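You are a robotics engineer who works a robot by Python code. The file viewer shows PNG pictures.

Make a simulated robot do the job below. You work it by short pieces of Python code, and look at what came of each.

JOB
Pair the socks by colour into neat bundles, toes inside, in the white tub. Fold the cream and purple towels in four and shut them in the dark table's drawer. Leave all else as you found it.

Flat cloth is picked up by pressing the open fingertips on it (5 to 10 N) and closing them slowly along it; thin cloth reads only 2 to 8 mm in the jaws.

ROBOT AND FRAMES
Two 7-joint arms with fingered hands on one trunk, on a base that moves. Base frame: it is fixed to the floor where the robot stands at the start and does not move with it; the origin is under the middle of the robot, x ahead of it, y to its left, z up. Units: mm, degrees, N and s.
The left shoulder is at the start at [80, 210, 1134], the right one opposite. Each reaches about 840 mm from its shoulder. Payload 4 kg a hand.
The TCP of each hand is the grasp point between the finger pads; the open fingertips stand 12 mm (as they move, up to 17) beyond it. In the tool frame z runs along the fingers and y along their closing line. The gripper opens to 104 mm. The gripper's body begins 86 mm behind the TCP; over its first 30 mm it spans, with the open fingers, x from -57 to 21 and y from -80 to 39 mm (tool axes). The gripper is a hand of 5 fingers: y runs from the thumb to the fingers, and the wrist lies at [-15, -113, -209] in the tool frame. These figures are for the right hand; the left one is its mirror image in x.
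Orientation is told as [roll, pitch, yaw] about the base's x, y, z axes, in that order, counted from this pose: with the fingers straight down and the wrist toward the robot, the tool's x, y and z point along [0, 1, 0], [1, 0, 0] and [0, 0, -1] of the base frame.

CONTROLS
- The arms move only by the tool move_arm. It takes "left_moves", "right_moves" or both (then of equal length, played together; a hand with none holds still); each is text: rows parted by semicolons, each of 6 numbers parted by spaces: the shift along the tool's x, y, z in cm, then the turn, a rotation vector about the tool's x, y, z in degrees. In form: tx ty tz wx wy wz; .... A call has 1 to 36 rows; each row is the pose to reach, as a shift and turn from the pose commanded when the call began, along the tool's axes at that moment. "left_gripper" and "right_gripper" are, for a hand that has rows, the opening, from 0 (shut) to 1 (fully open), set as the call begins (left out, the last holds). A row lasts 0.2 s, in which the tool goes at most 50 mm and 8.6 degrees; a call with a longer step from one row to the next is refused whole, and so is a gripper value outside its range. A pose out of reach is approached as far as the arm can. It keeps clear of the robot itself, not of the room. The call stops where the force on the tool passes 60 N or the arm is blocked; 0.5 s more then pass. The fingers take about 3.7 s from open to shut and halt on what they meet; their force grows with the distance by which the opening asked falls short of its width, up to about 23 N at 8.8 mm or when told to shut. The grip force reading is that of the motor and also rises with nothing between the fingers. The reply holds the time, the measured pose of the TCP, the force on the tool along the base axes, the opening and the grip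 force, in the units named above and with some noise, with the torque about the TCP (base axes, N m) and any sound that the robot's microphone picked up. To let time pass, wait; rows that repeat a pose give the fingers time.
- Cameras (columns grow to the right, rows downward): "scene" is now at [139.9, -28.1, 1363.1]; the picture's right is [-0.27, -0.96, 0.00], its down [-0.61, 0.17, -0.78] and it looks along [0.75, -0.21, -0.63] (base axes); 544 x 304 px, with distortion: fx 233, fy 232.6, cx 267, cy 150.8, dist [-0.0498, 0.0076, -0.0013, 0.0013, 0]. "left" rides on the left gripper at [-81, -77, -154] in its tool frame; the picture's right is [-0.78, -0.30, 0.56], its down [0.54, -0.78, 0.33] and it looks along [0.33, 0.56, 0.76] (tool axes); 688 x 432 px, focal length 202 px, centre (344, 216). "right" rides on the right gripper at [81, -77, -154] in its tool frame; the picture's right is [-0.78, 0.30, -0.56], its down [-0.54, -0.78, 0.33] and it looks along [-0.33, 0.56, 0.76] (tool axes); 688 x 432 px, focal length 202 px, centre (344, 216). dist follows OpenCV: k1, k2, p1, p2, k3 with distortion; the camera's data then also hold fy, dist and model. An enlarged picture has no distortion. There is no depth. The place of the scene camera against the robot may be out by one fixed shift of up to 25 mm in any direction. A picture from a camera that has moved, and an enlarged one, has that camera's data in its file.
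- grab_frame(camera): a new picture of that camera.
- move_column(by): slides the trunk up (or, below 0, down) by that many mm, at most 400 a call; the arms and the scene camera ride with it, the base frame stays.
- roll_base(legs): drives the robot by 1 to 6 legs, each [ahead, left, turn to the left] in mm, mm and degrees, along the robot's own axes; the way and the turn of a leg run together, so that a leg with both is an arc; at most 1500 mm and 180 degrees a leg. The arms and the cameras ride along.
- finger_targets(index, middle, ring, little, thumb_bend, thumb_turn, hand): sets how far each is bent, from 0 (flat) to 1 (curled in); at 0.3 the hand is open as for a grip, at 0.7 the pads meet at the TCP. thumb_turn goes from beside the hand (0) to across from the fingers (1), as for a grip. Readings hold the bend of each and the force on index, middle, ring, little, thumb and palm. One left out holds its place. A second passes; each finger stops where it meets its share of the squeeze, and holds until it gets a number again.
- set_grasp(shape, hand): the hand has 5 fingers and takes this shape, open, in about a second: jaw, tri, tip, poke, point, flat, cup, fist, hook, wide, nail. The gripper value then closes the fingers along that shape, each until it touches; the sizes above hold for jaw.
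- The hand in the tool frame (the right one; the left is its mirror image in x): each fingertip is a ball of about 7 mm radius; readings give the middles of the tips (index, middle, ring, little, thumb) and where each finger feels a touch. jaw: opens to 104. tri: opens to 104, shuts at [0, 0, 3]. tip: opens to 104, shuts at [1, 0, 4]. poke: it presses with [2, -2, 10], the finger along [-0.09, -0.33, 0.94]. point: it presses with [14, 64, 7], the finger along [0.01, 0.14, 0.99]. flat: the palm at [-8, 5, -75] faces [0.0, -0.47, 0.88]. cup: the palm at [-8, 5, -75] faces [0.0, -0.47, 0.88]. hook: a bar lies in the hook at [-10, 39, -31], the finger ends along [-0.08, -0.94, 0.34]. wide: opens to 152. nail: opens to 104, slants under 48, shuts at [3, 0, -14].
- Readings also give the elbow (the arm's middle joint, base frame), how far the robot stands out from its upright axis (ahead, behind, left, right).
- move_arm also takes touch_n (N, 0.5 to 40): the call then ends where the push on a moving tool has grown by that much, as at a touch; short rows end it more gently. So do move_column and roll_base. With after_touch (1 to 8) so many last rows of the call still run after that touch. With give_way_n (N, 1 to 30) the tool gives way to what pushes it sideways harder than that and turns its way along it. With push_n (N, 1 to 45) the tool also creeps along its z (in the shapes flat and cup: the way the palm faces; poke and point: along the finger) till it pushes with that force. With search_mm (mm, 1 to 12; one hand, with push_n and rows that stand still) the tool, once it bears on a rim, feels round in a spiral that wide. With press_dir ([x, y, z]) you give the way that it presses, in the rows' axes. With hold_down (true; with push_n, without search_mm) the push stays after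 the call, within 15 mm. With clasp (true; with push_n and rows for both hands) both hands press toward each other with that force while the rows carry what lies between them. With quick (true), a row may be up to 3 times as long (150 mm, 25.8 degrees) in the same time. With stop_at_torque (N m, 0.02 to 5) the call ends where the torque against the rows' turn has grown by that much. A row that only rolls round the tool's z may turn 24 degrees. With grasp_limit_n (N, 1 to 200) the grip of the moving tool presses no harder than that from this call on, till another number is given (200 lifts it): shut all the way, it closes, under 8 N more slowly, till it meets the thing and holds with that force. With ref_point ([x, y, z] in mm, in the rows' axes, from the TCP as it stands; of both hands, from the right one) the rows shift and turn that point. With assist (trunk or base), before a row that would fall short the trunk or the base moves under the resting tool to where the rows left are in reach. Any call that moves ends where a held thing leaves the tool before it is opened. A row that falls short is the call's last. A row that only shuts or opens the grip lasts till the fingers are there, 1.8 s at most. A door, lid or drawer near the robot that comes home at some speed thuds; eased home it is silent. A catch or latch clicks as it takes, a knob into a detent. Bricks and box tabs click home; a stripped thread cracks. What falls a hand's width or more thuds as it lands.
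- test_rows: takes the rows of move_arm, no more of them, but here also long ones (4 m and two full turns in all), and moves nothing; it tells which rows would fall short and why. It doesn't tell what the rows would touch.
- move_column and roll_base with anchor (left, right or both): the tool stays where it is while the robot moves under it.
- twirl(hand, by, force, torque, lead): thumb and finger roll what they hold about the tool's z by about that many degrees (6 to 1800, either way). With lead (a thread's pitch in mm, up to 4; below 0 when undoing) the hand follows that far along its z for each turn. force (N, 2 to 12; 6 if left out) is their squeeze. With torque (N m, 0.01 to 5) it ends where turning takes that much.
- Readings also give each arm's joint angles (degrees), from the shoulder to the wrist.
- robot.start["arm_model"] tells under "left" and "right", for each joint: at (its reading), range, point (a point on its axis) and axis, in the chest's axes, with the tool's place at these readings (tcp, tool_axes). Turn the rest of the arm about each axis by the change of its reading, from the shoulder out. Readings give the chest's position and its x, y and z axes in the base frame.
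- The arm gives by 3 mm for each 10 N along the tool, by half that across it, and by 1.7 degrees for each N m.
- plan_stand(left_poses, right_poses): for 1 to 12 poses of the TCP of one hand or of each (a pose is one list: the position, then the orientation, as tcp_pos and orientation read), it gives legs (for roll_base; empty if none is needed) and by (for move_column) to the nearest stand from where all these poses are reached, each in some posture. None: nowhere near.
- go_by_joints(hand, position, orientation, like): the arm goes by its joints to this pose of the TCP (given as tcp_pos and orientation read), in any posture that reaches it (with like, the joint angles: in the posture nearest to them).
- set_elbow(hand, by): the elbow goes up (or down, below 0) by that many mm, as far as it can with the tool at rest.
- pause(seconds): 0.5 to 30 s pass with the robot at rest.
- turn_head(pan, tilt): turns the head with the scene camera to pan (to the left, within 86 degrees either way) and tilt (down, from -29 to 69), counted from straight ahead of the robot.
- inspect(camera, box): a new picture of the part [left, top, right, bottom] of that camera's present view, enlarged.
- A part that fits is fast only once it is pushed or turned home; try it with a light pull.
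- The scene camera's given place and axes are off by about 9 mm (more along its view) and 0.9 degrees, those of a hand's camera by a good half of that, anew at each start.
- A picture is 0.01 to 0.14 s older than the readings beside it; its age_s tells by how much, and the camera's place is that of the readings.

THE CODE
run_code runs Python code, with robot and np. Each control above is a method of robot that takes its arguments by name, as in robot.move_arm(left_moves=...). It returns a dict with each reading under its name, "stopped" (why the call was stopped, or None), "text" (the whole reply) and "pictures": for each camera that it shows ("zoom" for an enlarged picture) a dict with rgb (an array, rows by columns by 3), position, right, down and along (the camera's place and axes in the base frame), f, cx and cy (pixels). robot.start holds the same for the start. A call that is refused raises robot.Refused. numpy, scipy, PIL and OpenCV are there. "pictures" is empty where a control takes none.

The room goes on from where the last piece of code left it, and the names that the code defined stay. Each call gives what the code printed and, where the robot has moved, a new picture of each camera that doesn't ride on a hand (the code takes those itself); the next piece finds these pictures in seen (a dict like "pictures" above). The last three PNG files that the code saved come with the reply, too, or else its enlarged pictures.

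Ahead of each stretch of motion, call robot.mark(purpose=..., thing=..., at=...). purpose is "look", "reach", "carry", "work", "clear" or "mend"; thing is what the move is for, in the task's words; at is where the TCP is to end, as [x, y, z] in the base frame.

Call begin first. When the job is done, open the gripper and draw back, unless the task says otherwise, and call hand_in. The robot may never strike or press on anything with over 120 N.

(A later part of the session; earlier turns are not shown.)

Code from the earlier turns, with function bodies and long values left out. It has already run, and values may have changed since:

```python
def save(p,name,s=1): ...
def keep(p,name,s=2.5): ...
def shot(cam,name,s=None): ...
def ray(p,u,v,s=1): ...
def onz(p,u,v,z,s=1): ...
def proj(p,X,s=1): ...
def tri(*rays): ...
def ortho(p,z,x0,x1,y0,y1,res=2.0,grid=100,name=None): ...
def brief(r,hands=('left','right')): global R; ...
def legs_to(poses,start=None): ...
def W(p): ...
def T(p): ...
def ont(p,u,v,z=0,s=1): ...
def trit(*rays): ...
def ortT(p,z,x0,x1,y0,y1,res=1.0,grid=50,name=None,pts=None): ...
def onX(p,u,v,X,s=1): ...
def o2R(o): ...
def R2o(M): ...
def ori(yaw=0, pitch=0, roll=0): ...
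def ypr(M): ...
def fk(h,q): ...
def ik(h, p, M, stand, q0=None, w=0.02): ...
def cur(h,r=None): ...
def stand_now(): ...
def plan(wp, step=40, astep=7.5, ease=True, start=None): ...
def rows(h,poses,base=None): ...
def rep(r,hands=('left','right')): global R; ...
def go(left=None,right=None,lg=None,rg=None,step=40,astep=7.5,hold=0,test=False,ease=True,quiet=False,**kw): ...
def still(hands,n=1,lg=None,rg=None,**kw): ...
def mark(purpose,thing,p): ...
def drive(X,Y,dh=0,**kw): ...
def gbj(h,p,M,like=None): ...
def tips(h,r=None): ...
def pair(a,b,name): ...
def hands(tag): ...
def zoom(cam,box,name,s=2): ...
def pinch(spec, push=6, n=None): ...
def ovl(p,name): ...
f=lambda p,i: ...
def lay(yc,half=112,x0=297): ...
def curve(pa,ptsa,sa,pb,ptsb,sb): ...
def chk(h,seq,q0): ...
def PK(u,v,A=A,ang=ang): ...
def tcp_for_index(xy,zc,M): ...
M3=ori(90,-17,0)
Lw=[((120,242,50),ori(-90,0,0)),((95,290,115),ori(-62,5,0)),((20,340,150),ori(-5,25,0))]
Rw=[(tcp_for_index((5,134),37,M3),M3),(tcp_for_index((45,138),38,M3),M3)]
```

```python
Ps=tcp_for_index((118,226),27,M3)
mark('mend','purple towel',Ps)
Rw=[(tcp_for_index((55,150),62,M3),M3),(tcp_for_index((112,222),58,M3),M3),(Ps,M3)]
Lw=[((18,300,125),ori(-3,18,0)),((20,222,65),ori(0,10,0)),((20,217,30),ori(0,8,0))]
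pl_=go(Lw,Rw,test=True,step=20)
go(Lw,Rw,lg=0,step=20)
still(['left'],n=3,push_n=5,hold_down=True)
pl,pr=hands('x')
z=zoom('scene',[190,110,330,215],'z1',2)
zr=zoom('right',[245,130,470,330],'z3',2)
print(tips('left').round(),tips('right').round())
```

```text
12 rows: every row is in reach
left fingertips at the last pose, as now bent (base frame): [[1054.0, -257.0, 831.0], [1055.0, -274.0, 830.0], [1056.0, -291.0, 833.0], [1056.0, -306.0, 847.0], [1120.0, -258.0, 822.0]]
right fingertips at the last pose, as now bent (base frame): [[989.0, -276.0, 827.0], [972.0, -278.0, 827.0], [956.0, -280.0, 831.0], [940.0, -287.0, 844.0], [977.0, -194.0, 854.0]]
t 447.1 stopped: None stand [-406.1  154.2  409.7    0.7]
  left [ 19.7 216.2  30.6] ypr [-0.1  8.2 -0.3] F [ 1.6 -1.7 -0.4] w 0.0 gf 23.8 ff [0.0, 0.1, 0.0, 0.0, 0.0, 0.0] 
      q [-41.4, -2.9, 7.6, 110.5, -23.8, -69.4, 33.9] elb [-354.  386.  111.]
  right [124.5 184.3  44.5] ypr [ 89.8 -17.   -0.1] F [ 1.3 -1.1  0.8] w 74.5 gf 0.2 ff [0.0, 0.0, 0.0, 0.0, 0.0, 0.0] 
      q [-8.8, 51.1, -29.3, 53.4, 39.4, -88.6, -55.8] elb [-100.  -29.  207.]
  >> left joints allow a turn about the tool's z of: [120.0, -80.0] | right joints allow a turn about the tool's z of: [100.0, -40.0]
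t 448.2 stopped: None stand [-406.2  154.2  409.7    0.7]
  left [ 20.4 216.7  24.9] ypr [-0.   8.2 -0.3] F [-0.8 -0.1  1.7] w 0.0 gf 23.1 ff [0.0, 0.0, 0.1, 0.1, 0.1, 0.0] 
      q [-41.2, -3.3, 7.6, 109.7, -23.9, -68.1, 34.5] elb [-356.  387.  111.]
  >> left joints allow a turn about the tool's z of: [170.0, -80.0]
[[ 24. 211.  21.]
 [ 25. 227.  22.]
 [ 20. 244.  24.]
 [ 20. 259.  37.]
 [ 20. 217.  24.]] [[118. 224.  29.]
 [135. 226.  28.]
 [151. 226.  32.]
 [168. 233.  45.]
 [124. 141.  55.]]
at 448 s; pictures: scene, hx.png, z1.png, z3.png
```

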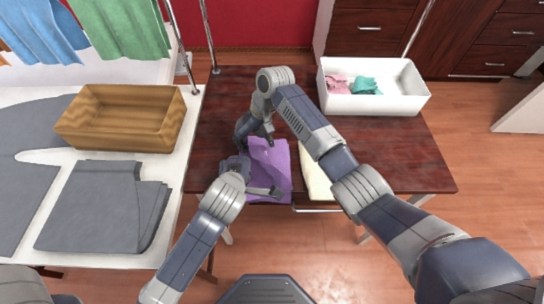

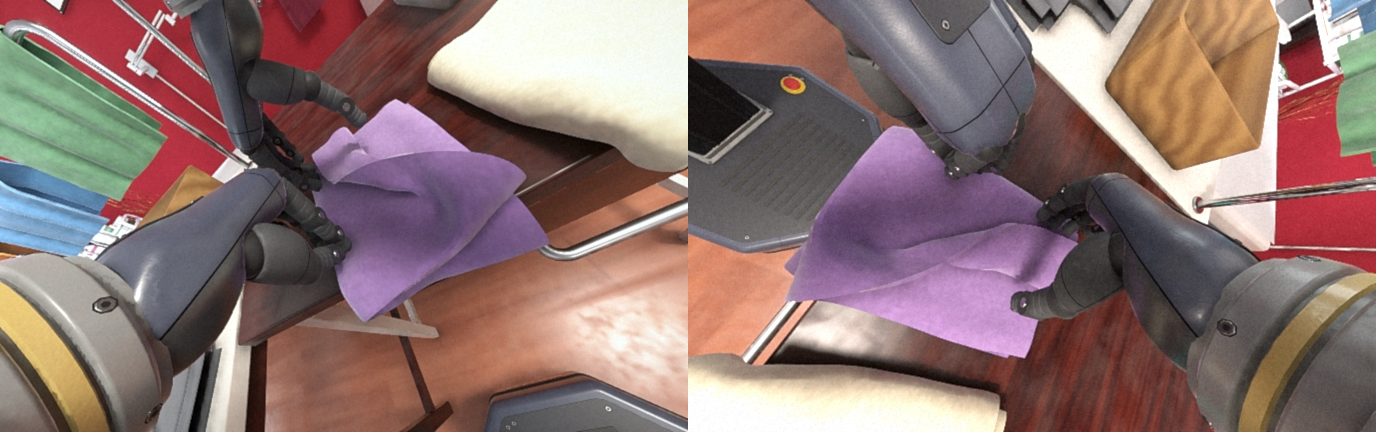

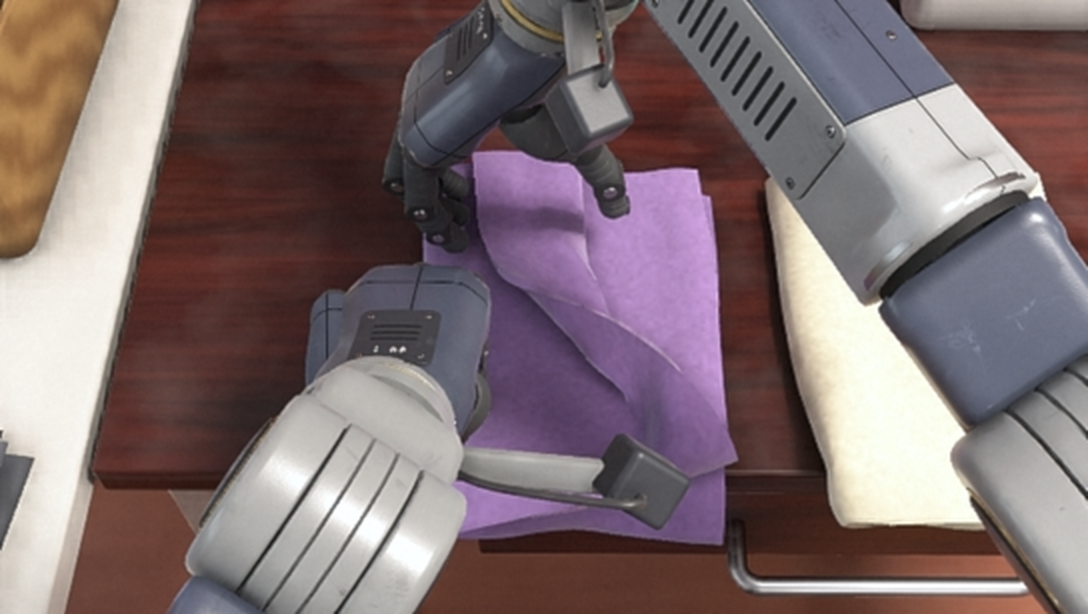

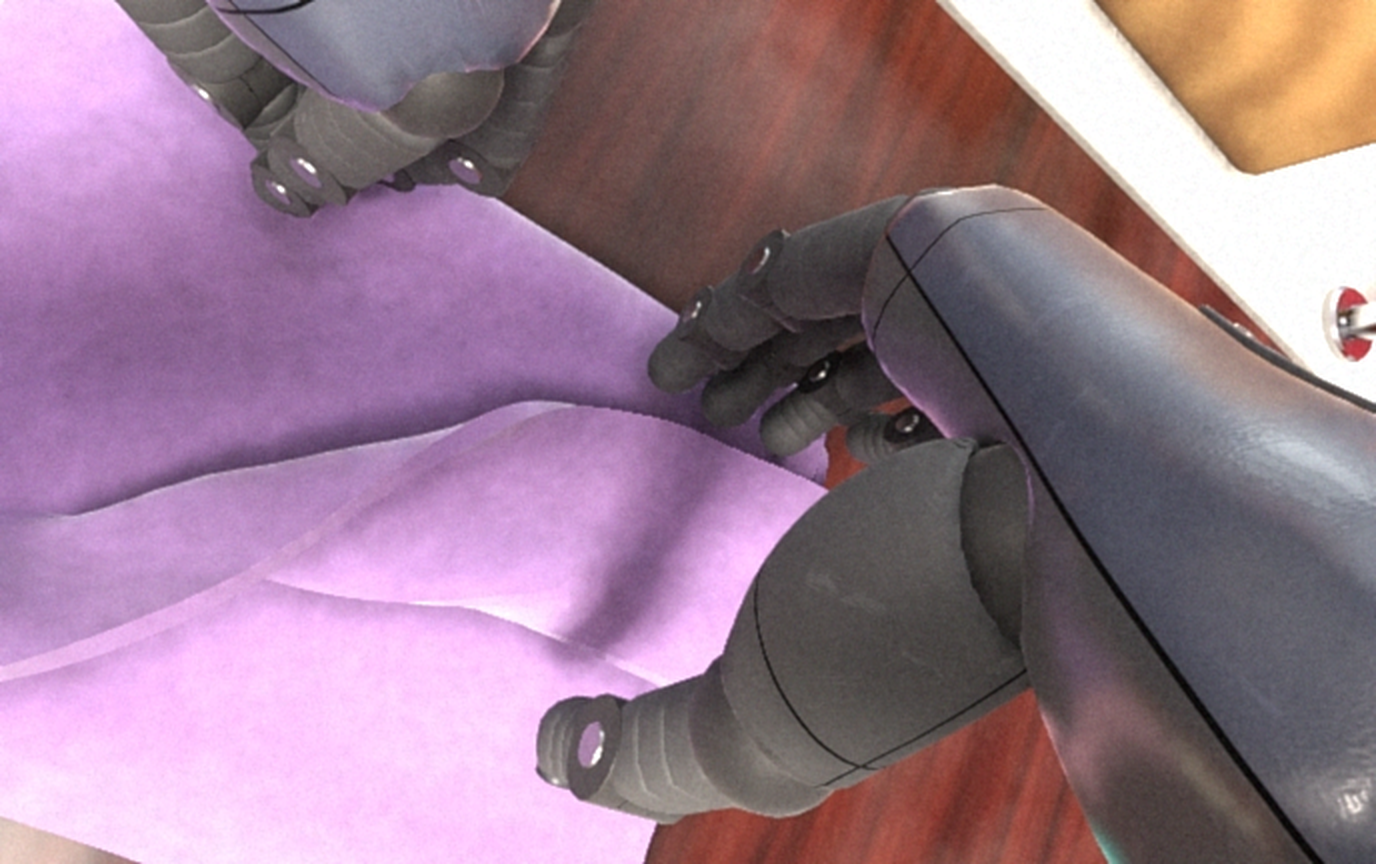

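```python
for zz in (16,22,28,34):
    print(zz,'R',[np.round(ont(zr,u,v,zz,2)[:2]).tolist() for u,v in ((540,402),(620,410),(700,433),(820,487))],'S',[np.round(ont(z,u,v,zz,2)[:2]).tolist() for u,v in ((505,277),(490,255),(481,220),(475,155))])
print('tip check R',np.round(ont(zr,676,366,28.5,2)),'S',np.round(ont(z,455,236,28.5,2)))
```

```text
16 R [[102.0, 205.0], [121.0, 214.0], [144.0, 221.0], [185.0, 228.0]] S [[110.0, 202.0], [124.0, 211.0], [147.0, 217.0], [192.0, 223.0]]
22 R [[100.0, 203.0], [119.0, 212.0], [141.0, 219.0], [181.0, 226.0]] S [[106.0, 202.0], [120.0, 210.0], [142.0, 216.0], [187.0, 222.0]]
28 R [[98.0, 202.0], [116.0, 211.0], [138.0, 217.0], [177.0, 223.0]] S [[102.0, 201.0], [116.0, 210.0], [138.0, 215.0], [182.0, 221.0]]
34 R [[96.0, 200.0], [114.0, 209.0], [135.0, 215.0], [172.0, 221.0]] S [[98.0, 201.0], [111.0, 209.0], [134.0, 215.0], [178.0, 221.0]]
tip check R [124. 228.  28.] S [127. 229.  28.]
at 448 s; pictures: none, as the robot has not moved
```

```python
Rw=[(tcp_for_index((120,218),24,M3),M3),(tcp_for_index((124,198),24.5,M3),M3),(tcp_for_index((128,170),27,M3),M3)]
mark('mend','purple towel',tcp_for_index((132,120),29,M3))
go(right=Rw,step=7,ease=False)
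pl,pr=hands('y')
z=zoom('scene',[190,110,330,215],'z1',2)
zl=zoom('left',[280,70,560,250],'z2',2)
```

```text
t 450.5 stopped: None stand [-406.5  154.1  409.6    0.7]
  right [133.9 128.2  44.1] ypr [ 89.8 -16.9  -0.1] F [ 0.2 -0.6 -0.5] w 73.7 gf 0.1 ff [0.0, 0.0, 0.1, 0.1, 0.0, 0.1] 
      q [-1.8, 49.0, -28.6, 56.7, 39.5, -91.8, -61.4] elb [-106.  -55.  199.]
  >> right joints allow a turn about the tool's z of: [180.0, -50.0]
at 451 s; pictures: scene, hy.png, z1.png, z2.png
```

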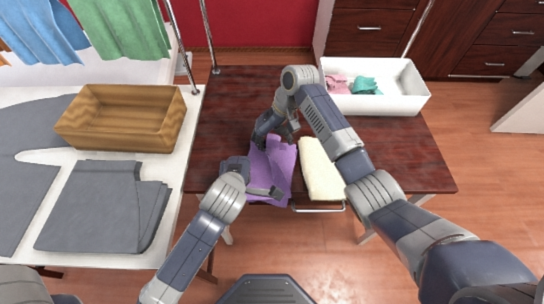

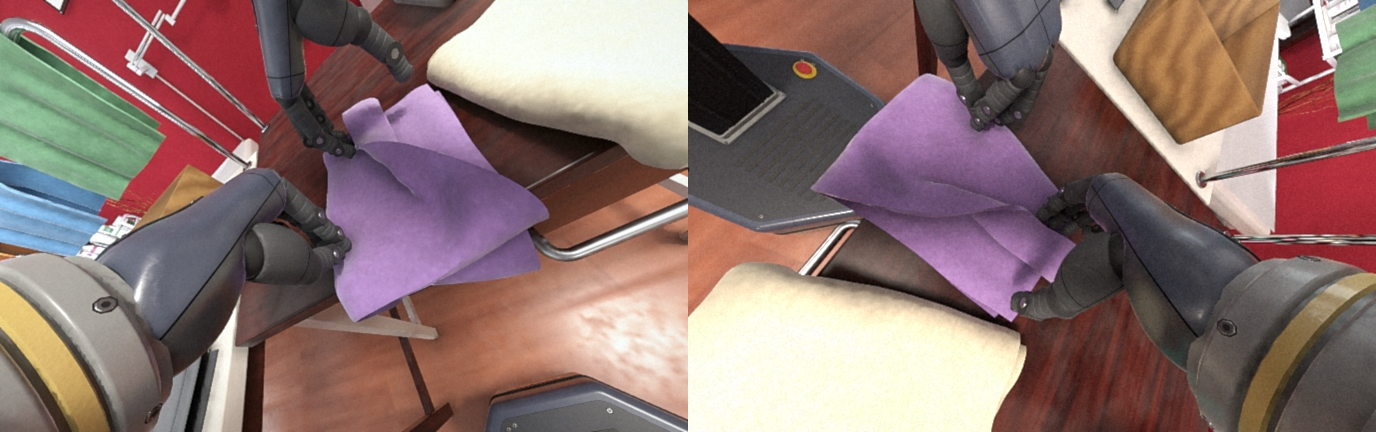

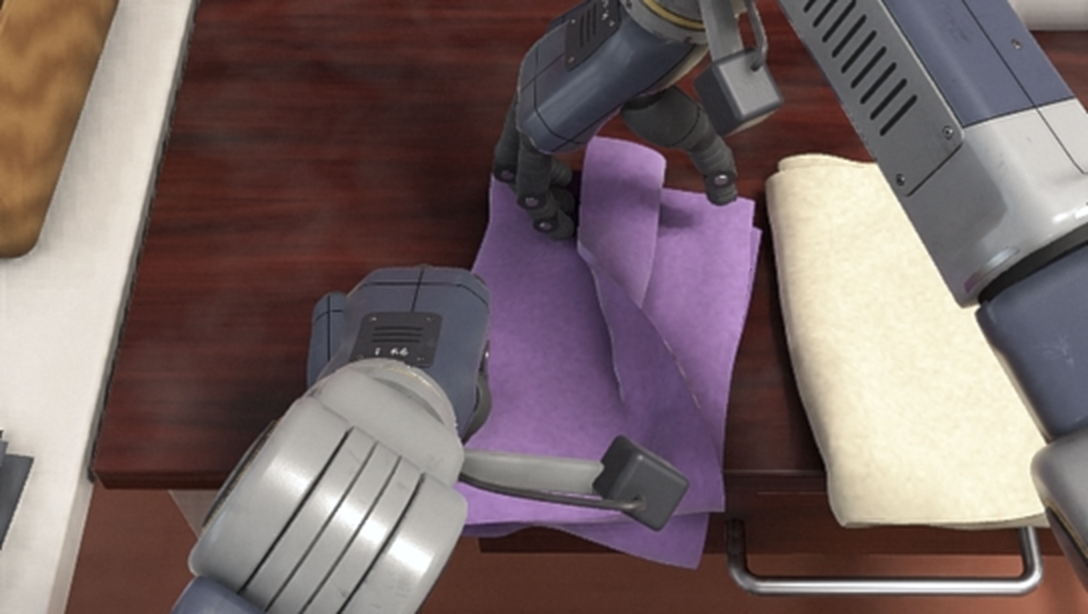

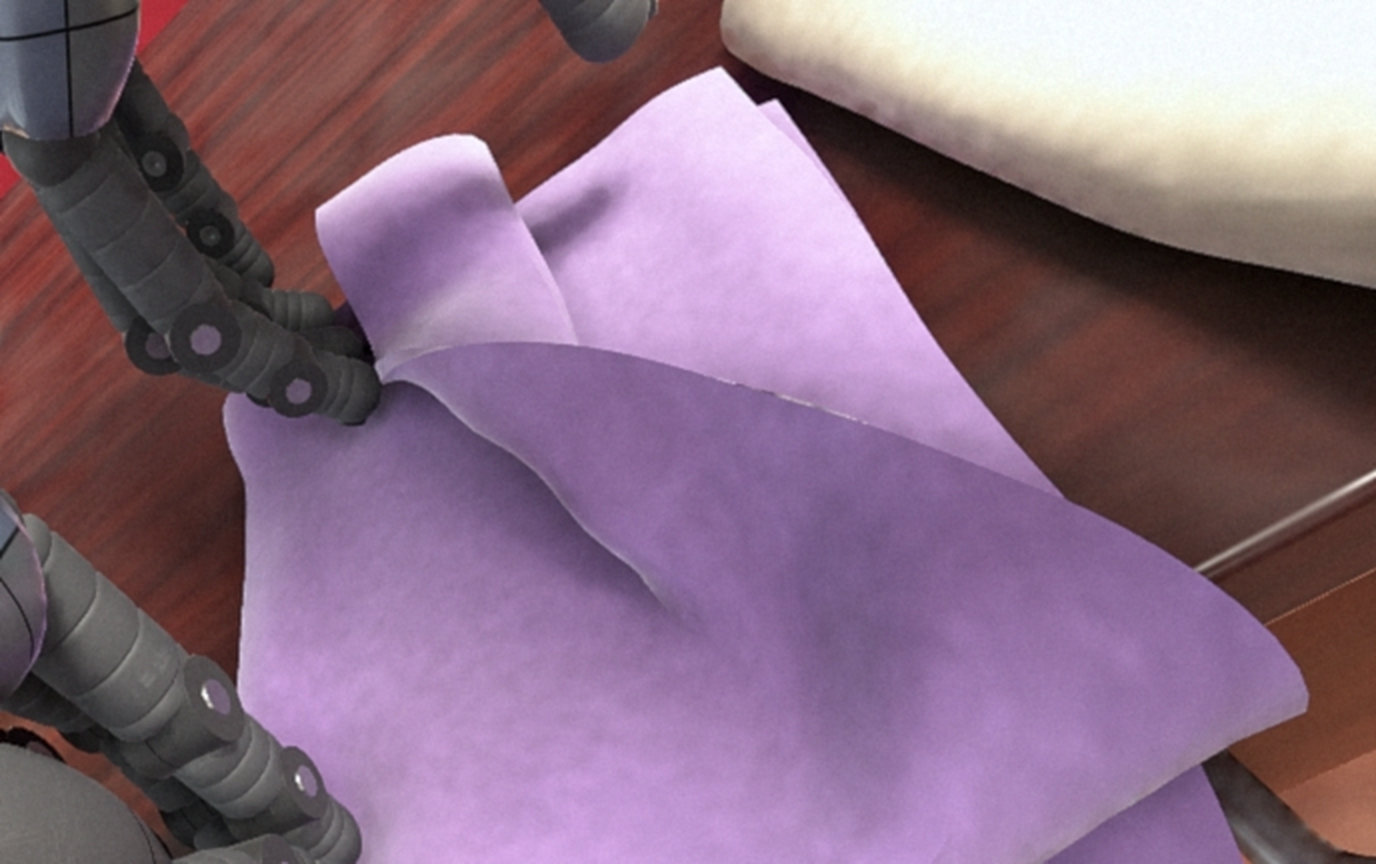

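```python
Rw=[(tcp_for_index((130,145),30,M3),M3),(tcp_for_index((130,105),30,M3),M3)]
mark('mend','purple towel',Rw[-1][0])
go(right=Rw,step=7,ease=False)
pl,pr=hands('z')
z=zoom('scene',[190,110,330,215],'z1',2)
zl=zoom('left',[280,50,580,290],'z2',2)
```

```text
t 453.1 stopped: None stand [-406.5  154.   409.6    0.7]
  right [136.   64.6  46.7] ypr [ 89.8 -17.   -0.2] F [ 0.  -1.1  0.5] w 73.7 gf 0.1 ff [0.0, 0.0, 0.0, 0.0, 0.0, 0.0] 
      q [6.1, 46.8, -27.8, 60.8, 39.4, -96.0, -67.4] elb [-116.  -85.  191.]
  >> right joints allow a turn about the tool's z of: [200.0, -60.0]
at 453 s; pictures: scene, hz.png, z1.png, z2.png
```

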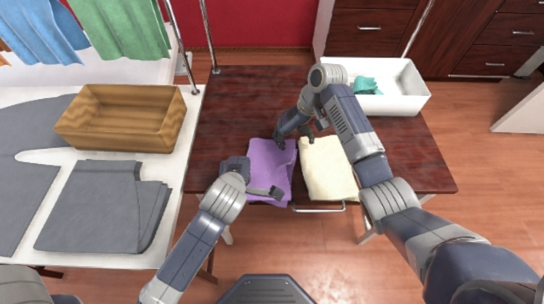

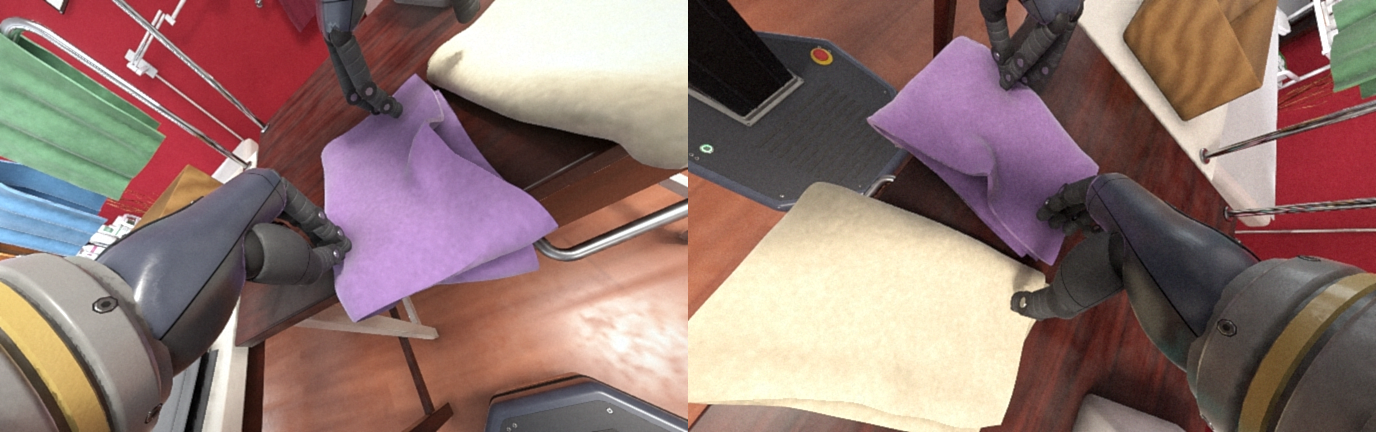

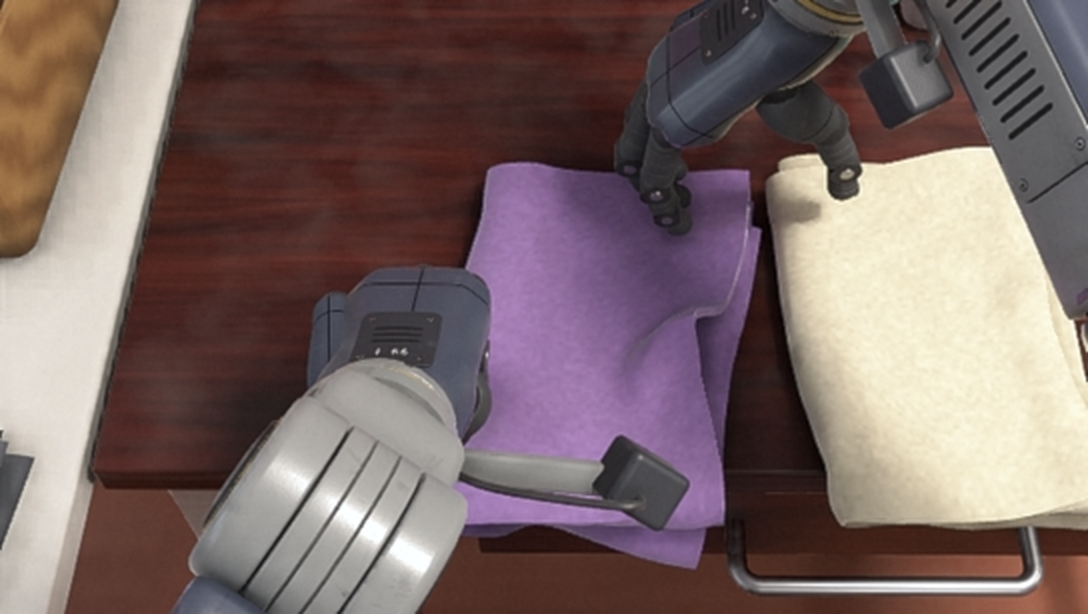

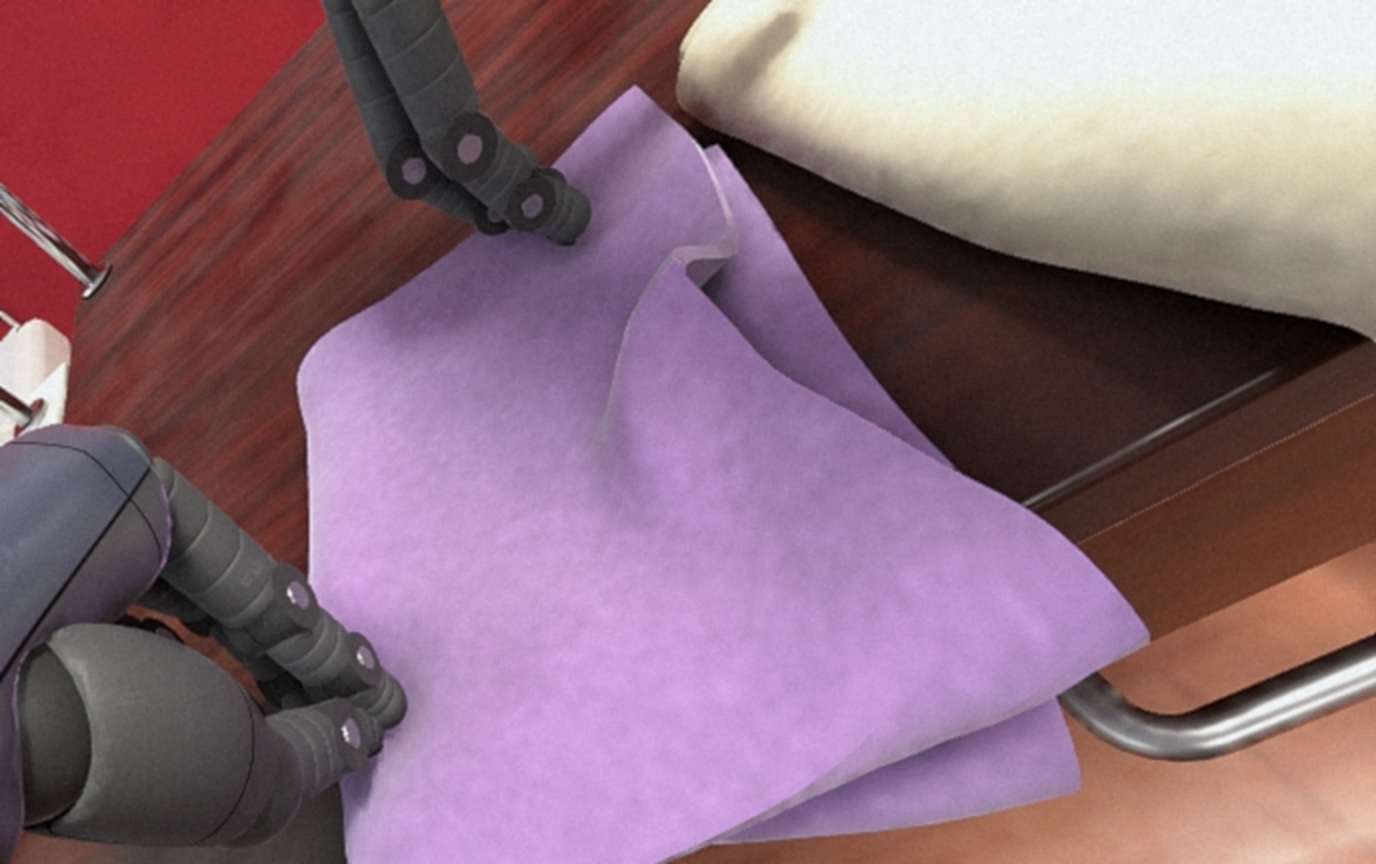

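```python
Rw=[(tcp_for_index((100,100),29.5,M3),M3),(tcp_for_index((30,104),29.5,M3),M3)]
mark('work','purple towel',Rw[-1][0])
go(right=Rw,step=9,ease=False)
pl,pr=hands('a')
z=zoom('scene',[190,110,330,215],'z1',2)
zl=zoom('left',[280,50,580,320],'z2',2)
```

```text
t 456.1 stopped: None stand [-406.7  153.9  409.9    0.7]
  right [36.8 61.7 46.5] ypr [ 90.4 -16.9   0.2] F [ 0.9 -0.2  0.2] w 74.1 gf 0.0 ff [0.0, 0.0, 0.0, 0.0, 0.0, 0.0] 
      q [13.1, 30.5, -32.1, 87.6, 36.3, -104.7, -61.1] elb [-189.  -95.  142.]
  >> right joints allow a turn about the tool's z of: [130.0, -140.0]
at 457 s; pictures: scene, ha.png, z1.png, z2.png
```

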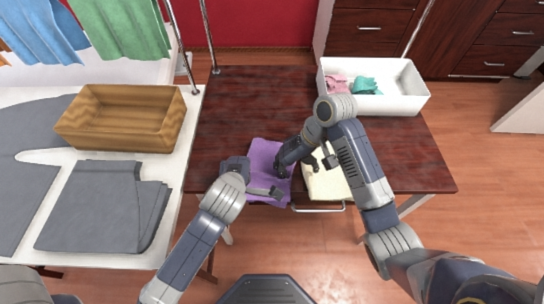

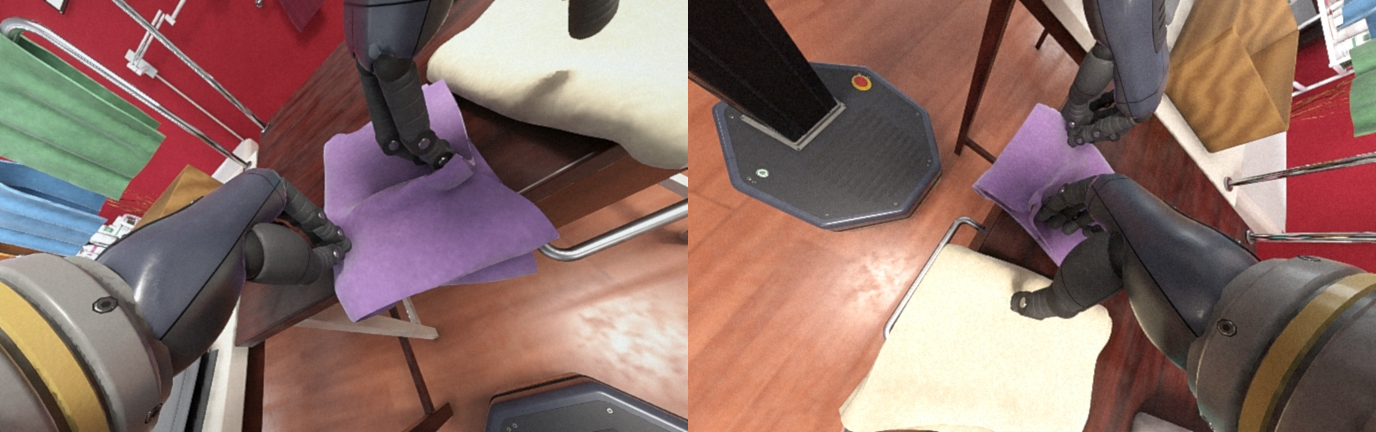

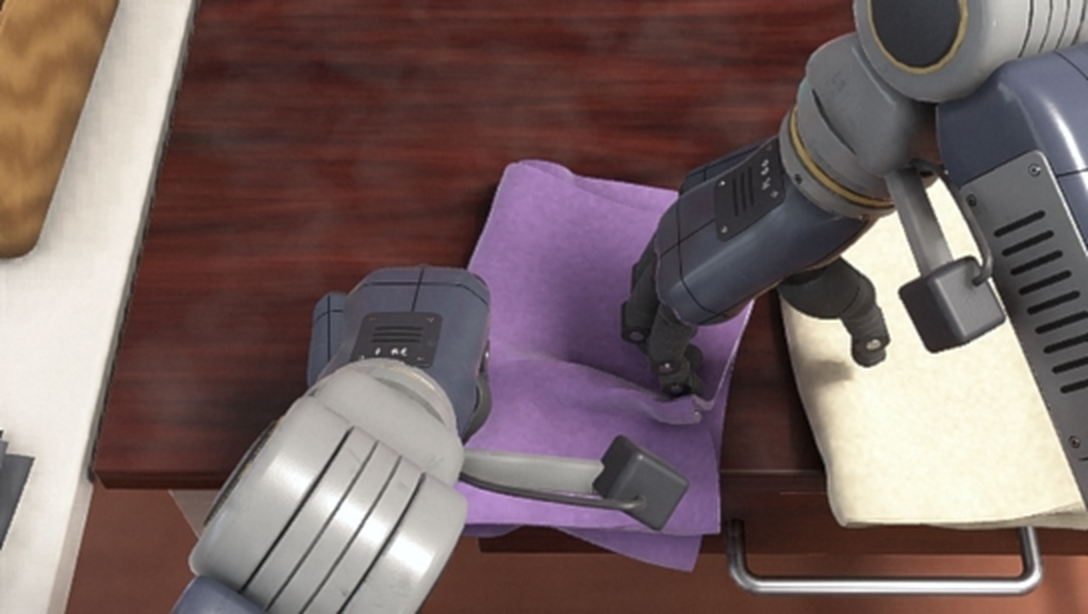

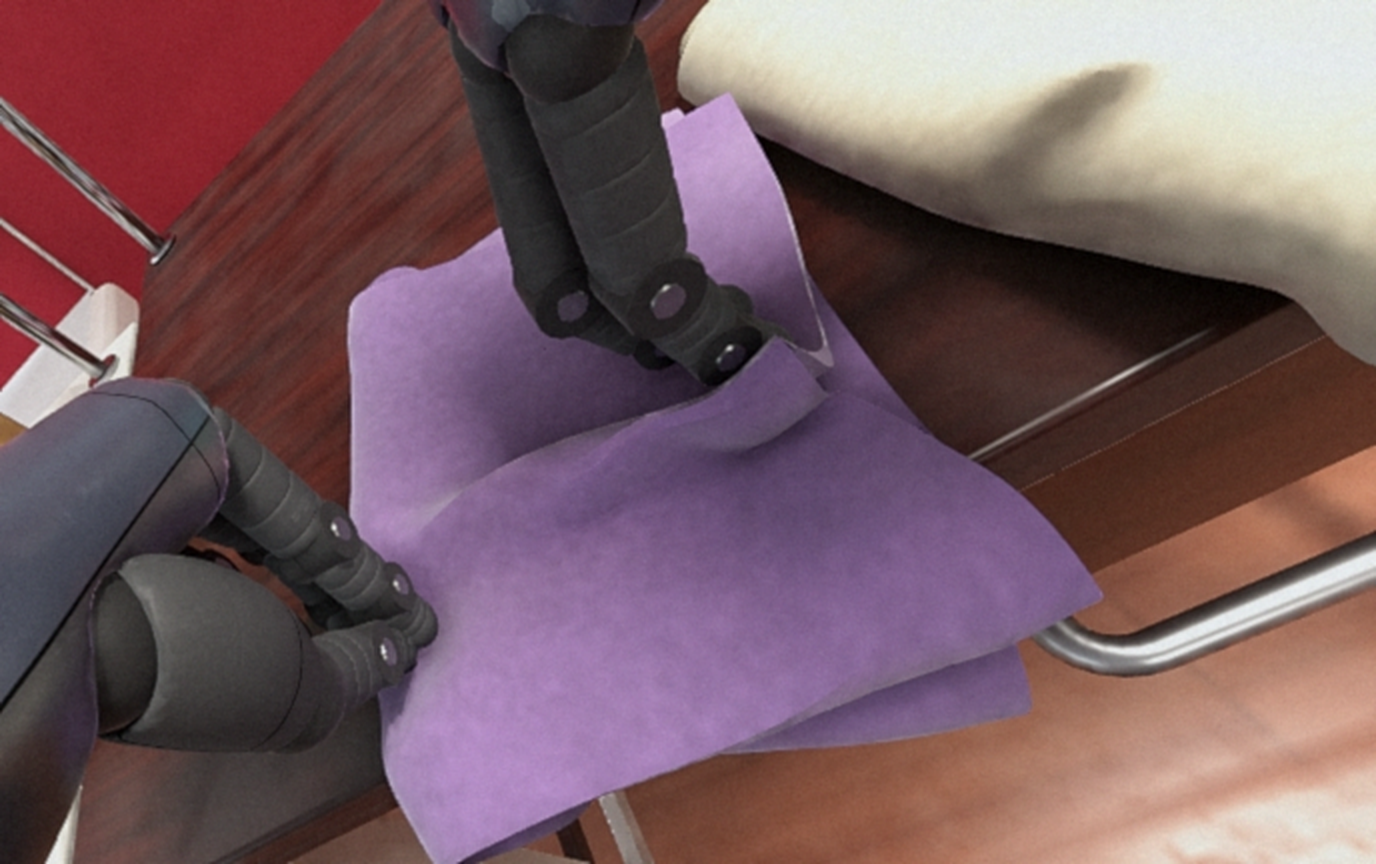

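```python
Rw=[(tcp_for_index((-8,107),29,M3),M3)]
mark('work','purple towel',Rw[-1][0])
go(right=Rw,step=7,ease=False)
pl,pr=hands('b')
z=zoom('scene',[190,110,330,215],'z1',2)
zl=zoom('left',[280,50,600,330],'z2',2)
```

```text
t 458.3 stopped: None stand [-406.9  153.9  409.9    0.7]
  right [-1.7 66.4 46.1] ypr [ 89.8 -16.8   0. ] F [ 1.7 -0.1  0.9] w 72.9 gf 0.0 ff [0.0, 0.0, 0.0, 0.0, 0.0, 0.0] 
      q [14.4, 23.9, -33.4, 96.5, 33.7, -106.8, -58.9] elb [-221.  -91.  128.]
  >> right joints allow a turn about the tool's z of: [110.0, -150.0]
at 458 s; pictures: scene, hb.png, z1.png, z2.png
```

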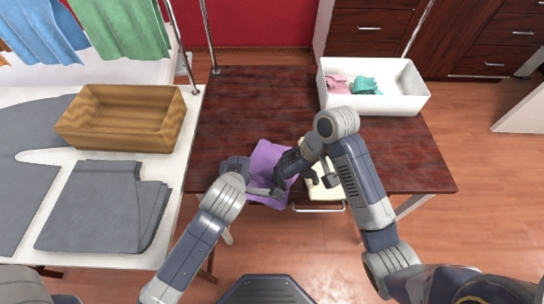

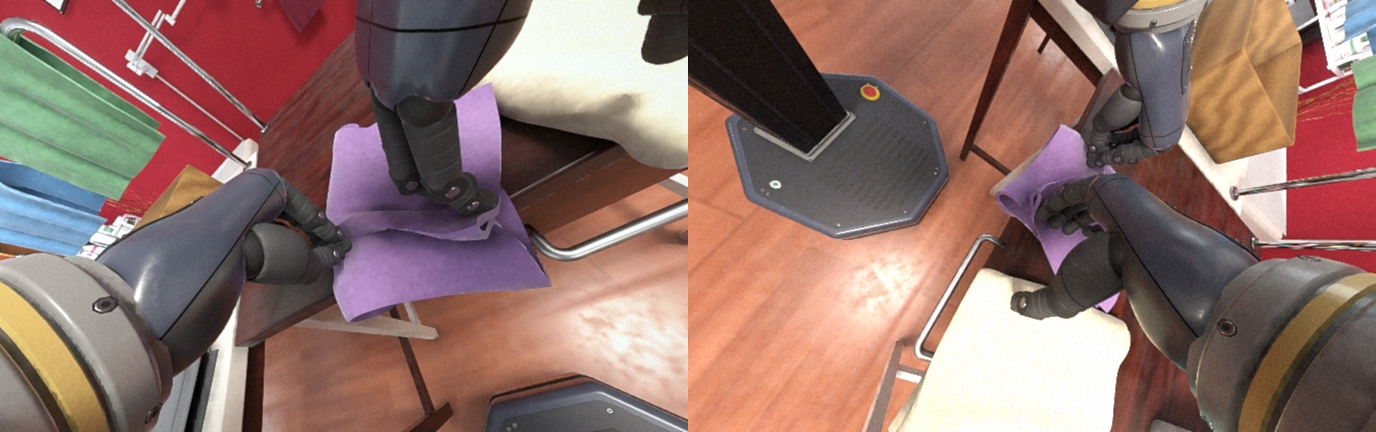

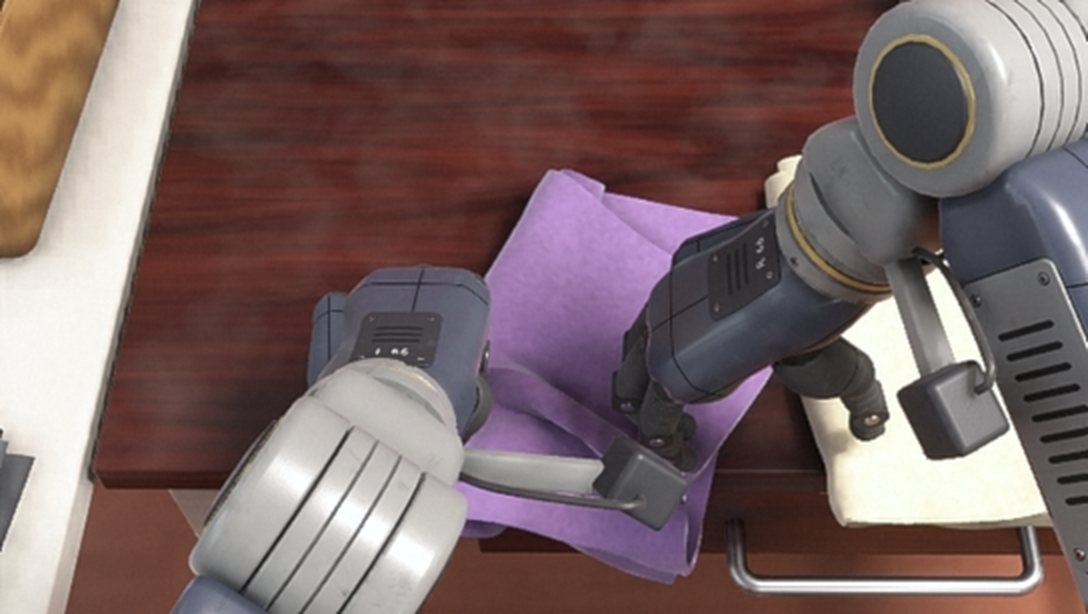

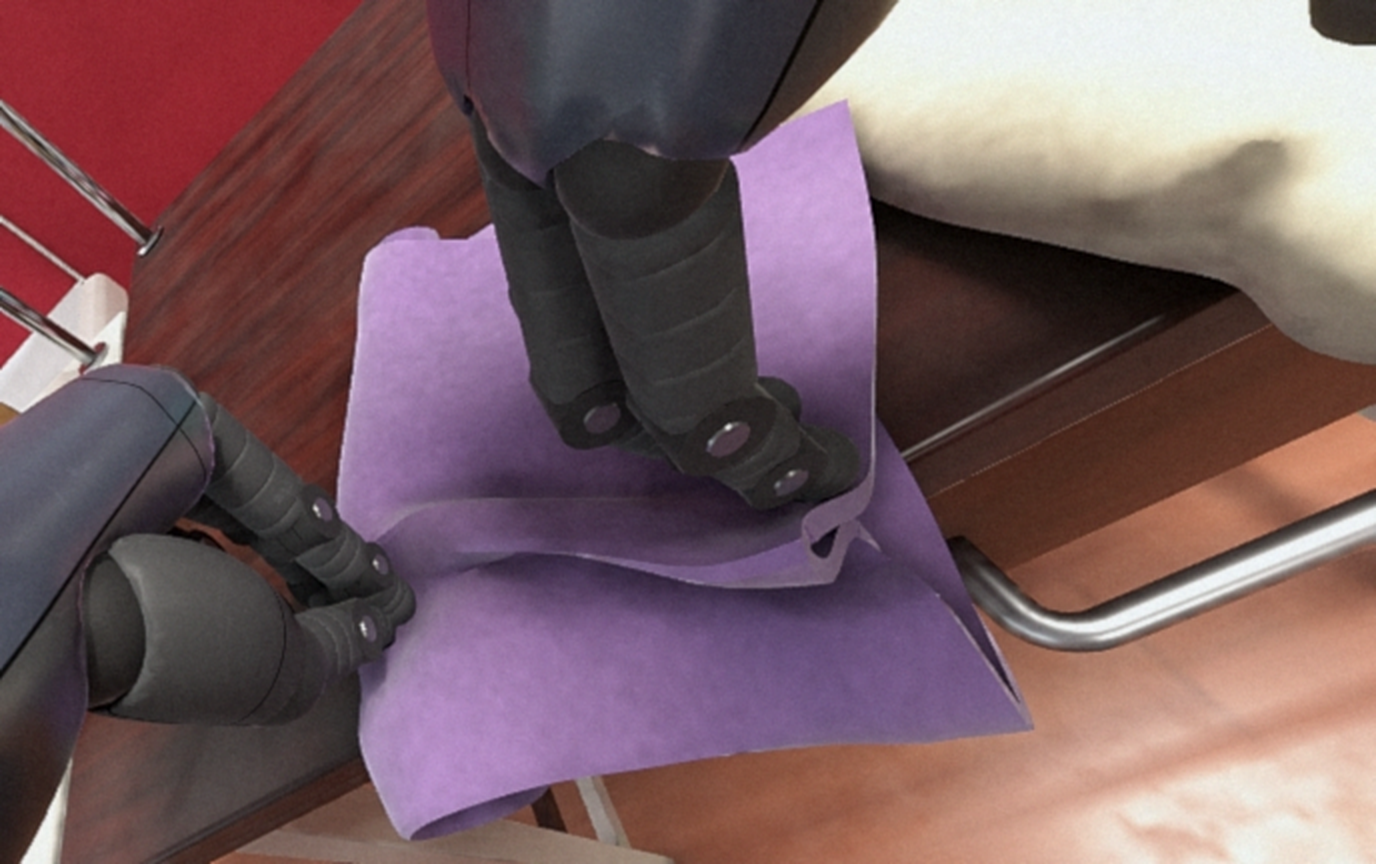

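```python
mark('clear','purple towel',(20,0,170))
Lw=[((19,218,65),ori(0,9,0)),((5,270,130),ori(0,20,0)),((0,300,170),ori(0,30,0))]
Rw=[((2,66,85),ori(88,-15,0)),((10,30,140),ori(45,8,0)),((20,-5,170),ori(0,35,0))]
pl_=go(Lw,Rw,test=True,step=30)
go(Lw,Rw,lg=0.5,rg=0.4,step=30)
pl,pr=hands('c')
z=zoom('scene',[220,120,370,220],'z1',2)
ortT(z,12,-80,230,-130,300,res=0.4,grid=25,name='o1.png')
```

```text
17 rows: every row is in reach
left fingertips at the last pose, as now bent (base frame): [[1108.0, -337.0, 965.0], [1109.0, -353.0, 967.0], [1115.0, -370.0, 967.0], [1120.0, -384.0, 979.0], [1113.0, -344.0, 966.0]]
right fingertips at the last pose, as now bent (base frame): [[1033.0, -50.0, 991.0], [1032.0, -33.0, 991.0], [1032.0, -17.0, 994.0], [1037.0, 0.0, 1007.0], [1104.0, -38.0, 941.0]]
t 462.1 stopped: None stand [-407.6  154.2  410.2    0.7]
  left [ -0.  299.9 168.3] ypr [-0.3 29.7  0.2] F [-0.6 -1.3  0.1] w 49.5 gf 0.1 ff [0.1, 0.1, 0.0, 0.0, 0.0, 0.0] 
      q [-36.3, -19.8, 11.6, 137.6, -24.7, -57.6, 27.7] elb [-425.  431.  134.]
  right [ 19.7  -4.3 170.3] ypr [ 0.4 35.2 -0.3] F [-0.2 -0.9 -1.4] w 42.1 gf 0.0 ff [0.1, 0.0, 0.1, 0.1, 0.1, 0.1] 
      q [25.1, -26.9, -29.2, 135.2, -9.1, -38.8, -4.7] elb [-463.   -1.  150.]
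  >> left joints allow a turn about the tool's z of: [80.0, -70.0] | right joints allow a turn about the tool's z of: [0.0, -100.0]
at 462 s; pictures: scene, hc.png, z1.png, o1.png
```

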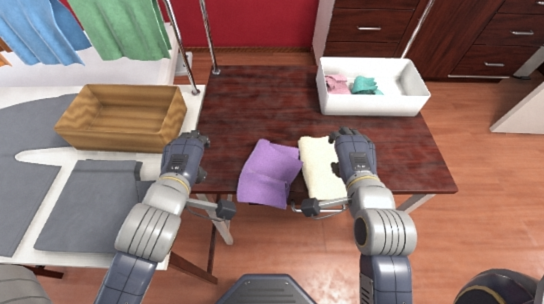

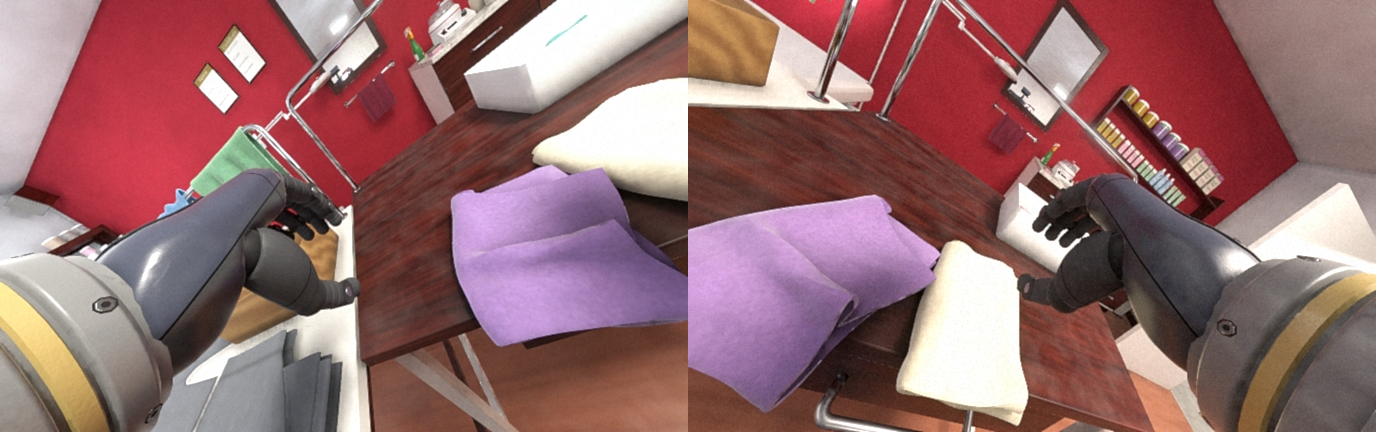

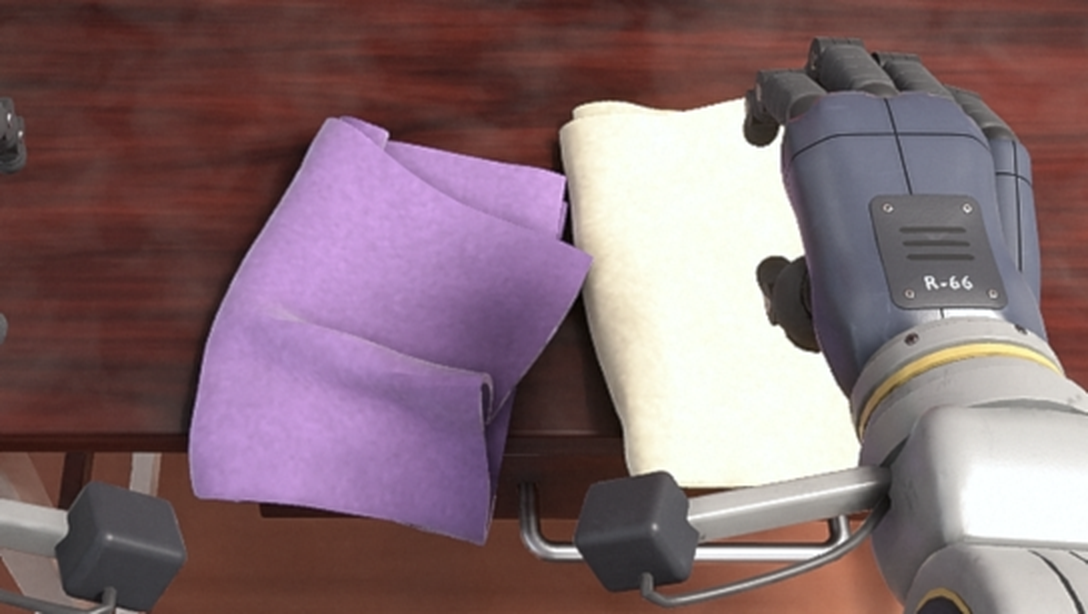

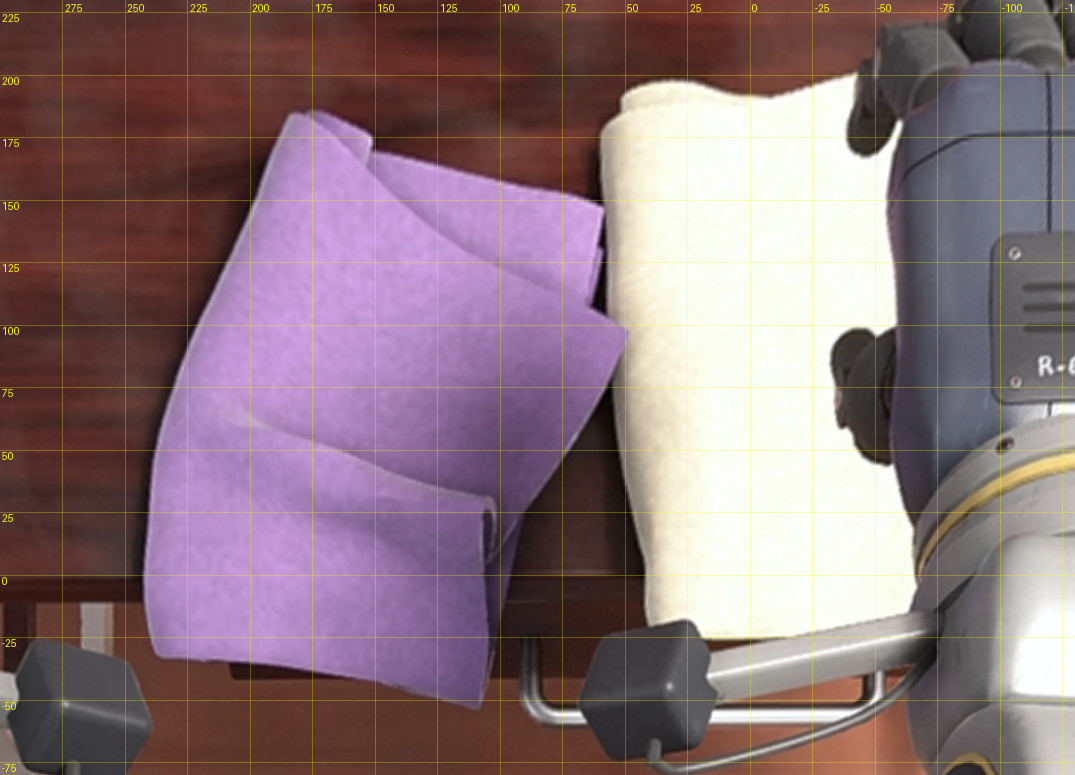

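```python
zr=zoom('right',[0,260,340,432],'z3',2)
zl=zoom('left',[440,200,688,380],'z2',2)
zs=zoom('scene',[235,175,355,225],'z1',2)
```

```text
at 462 s; pictures: z3.png, z2.png, z1.png
```

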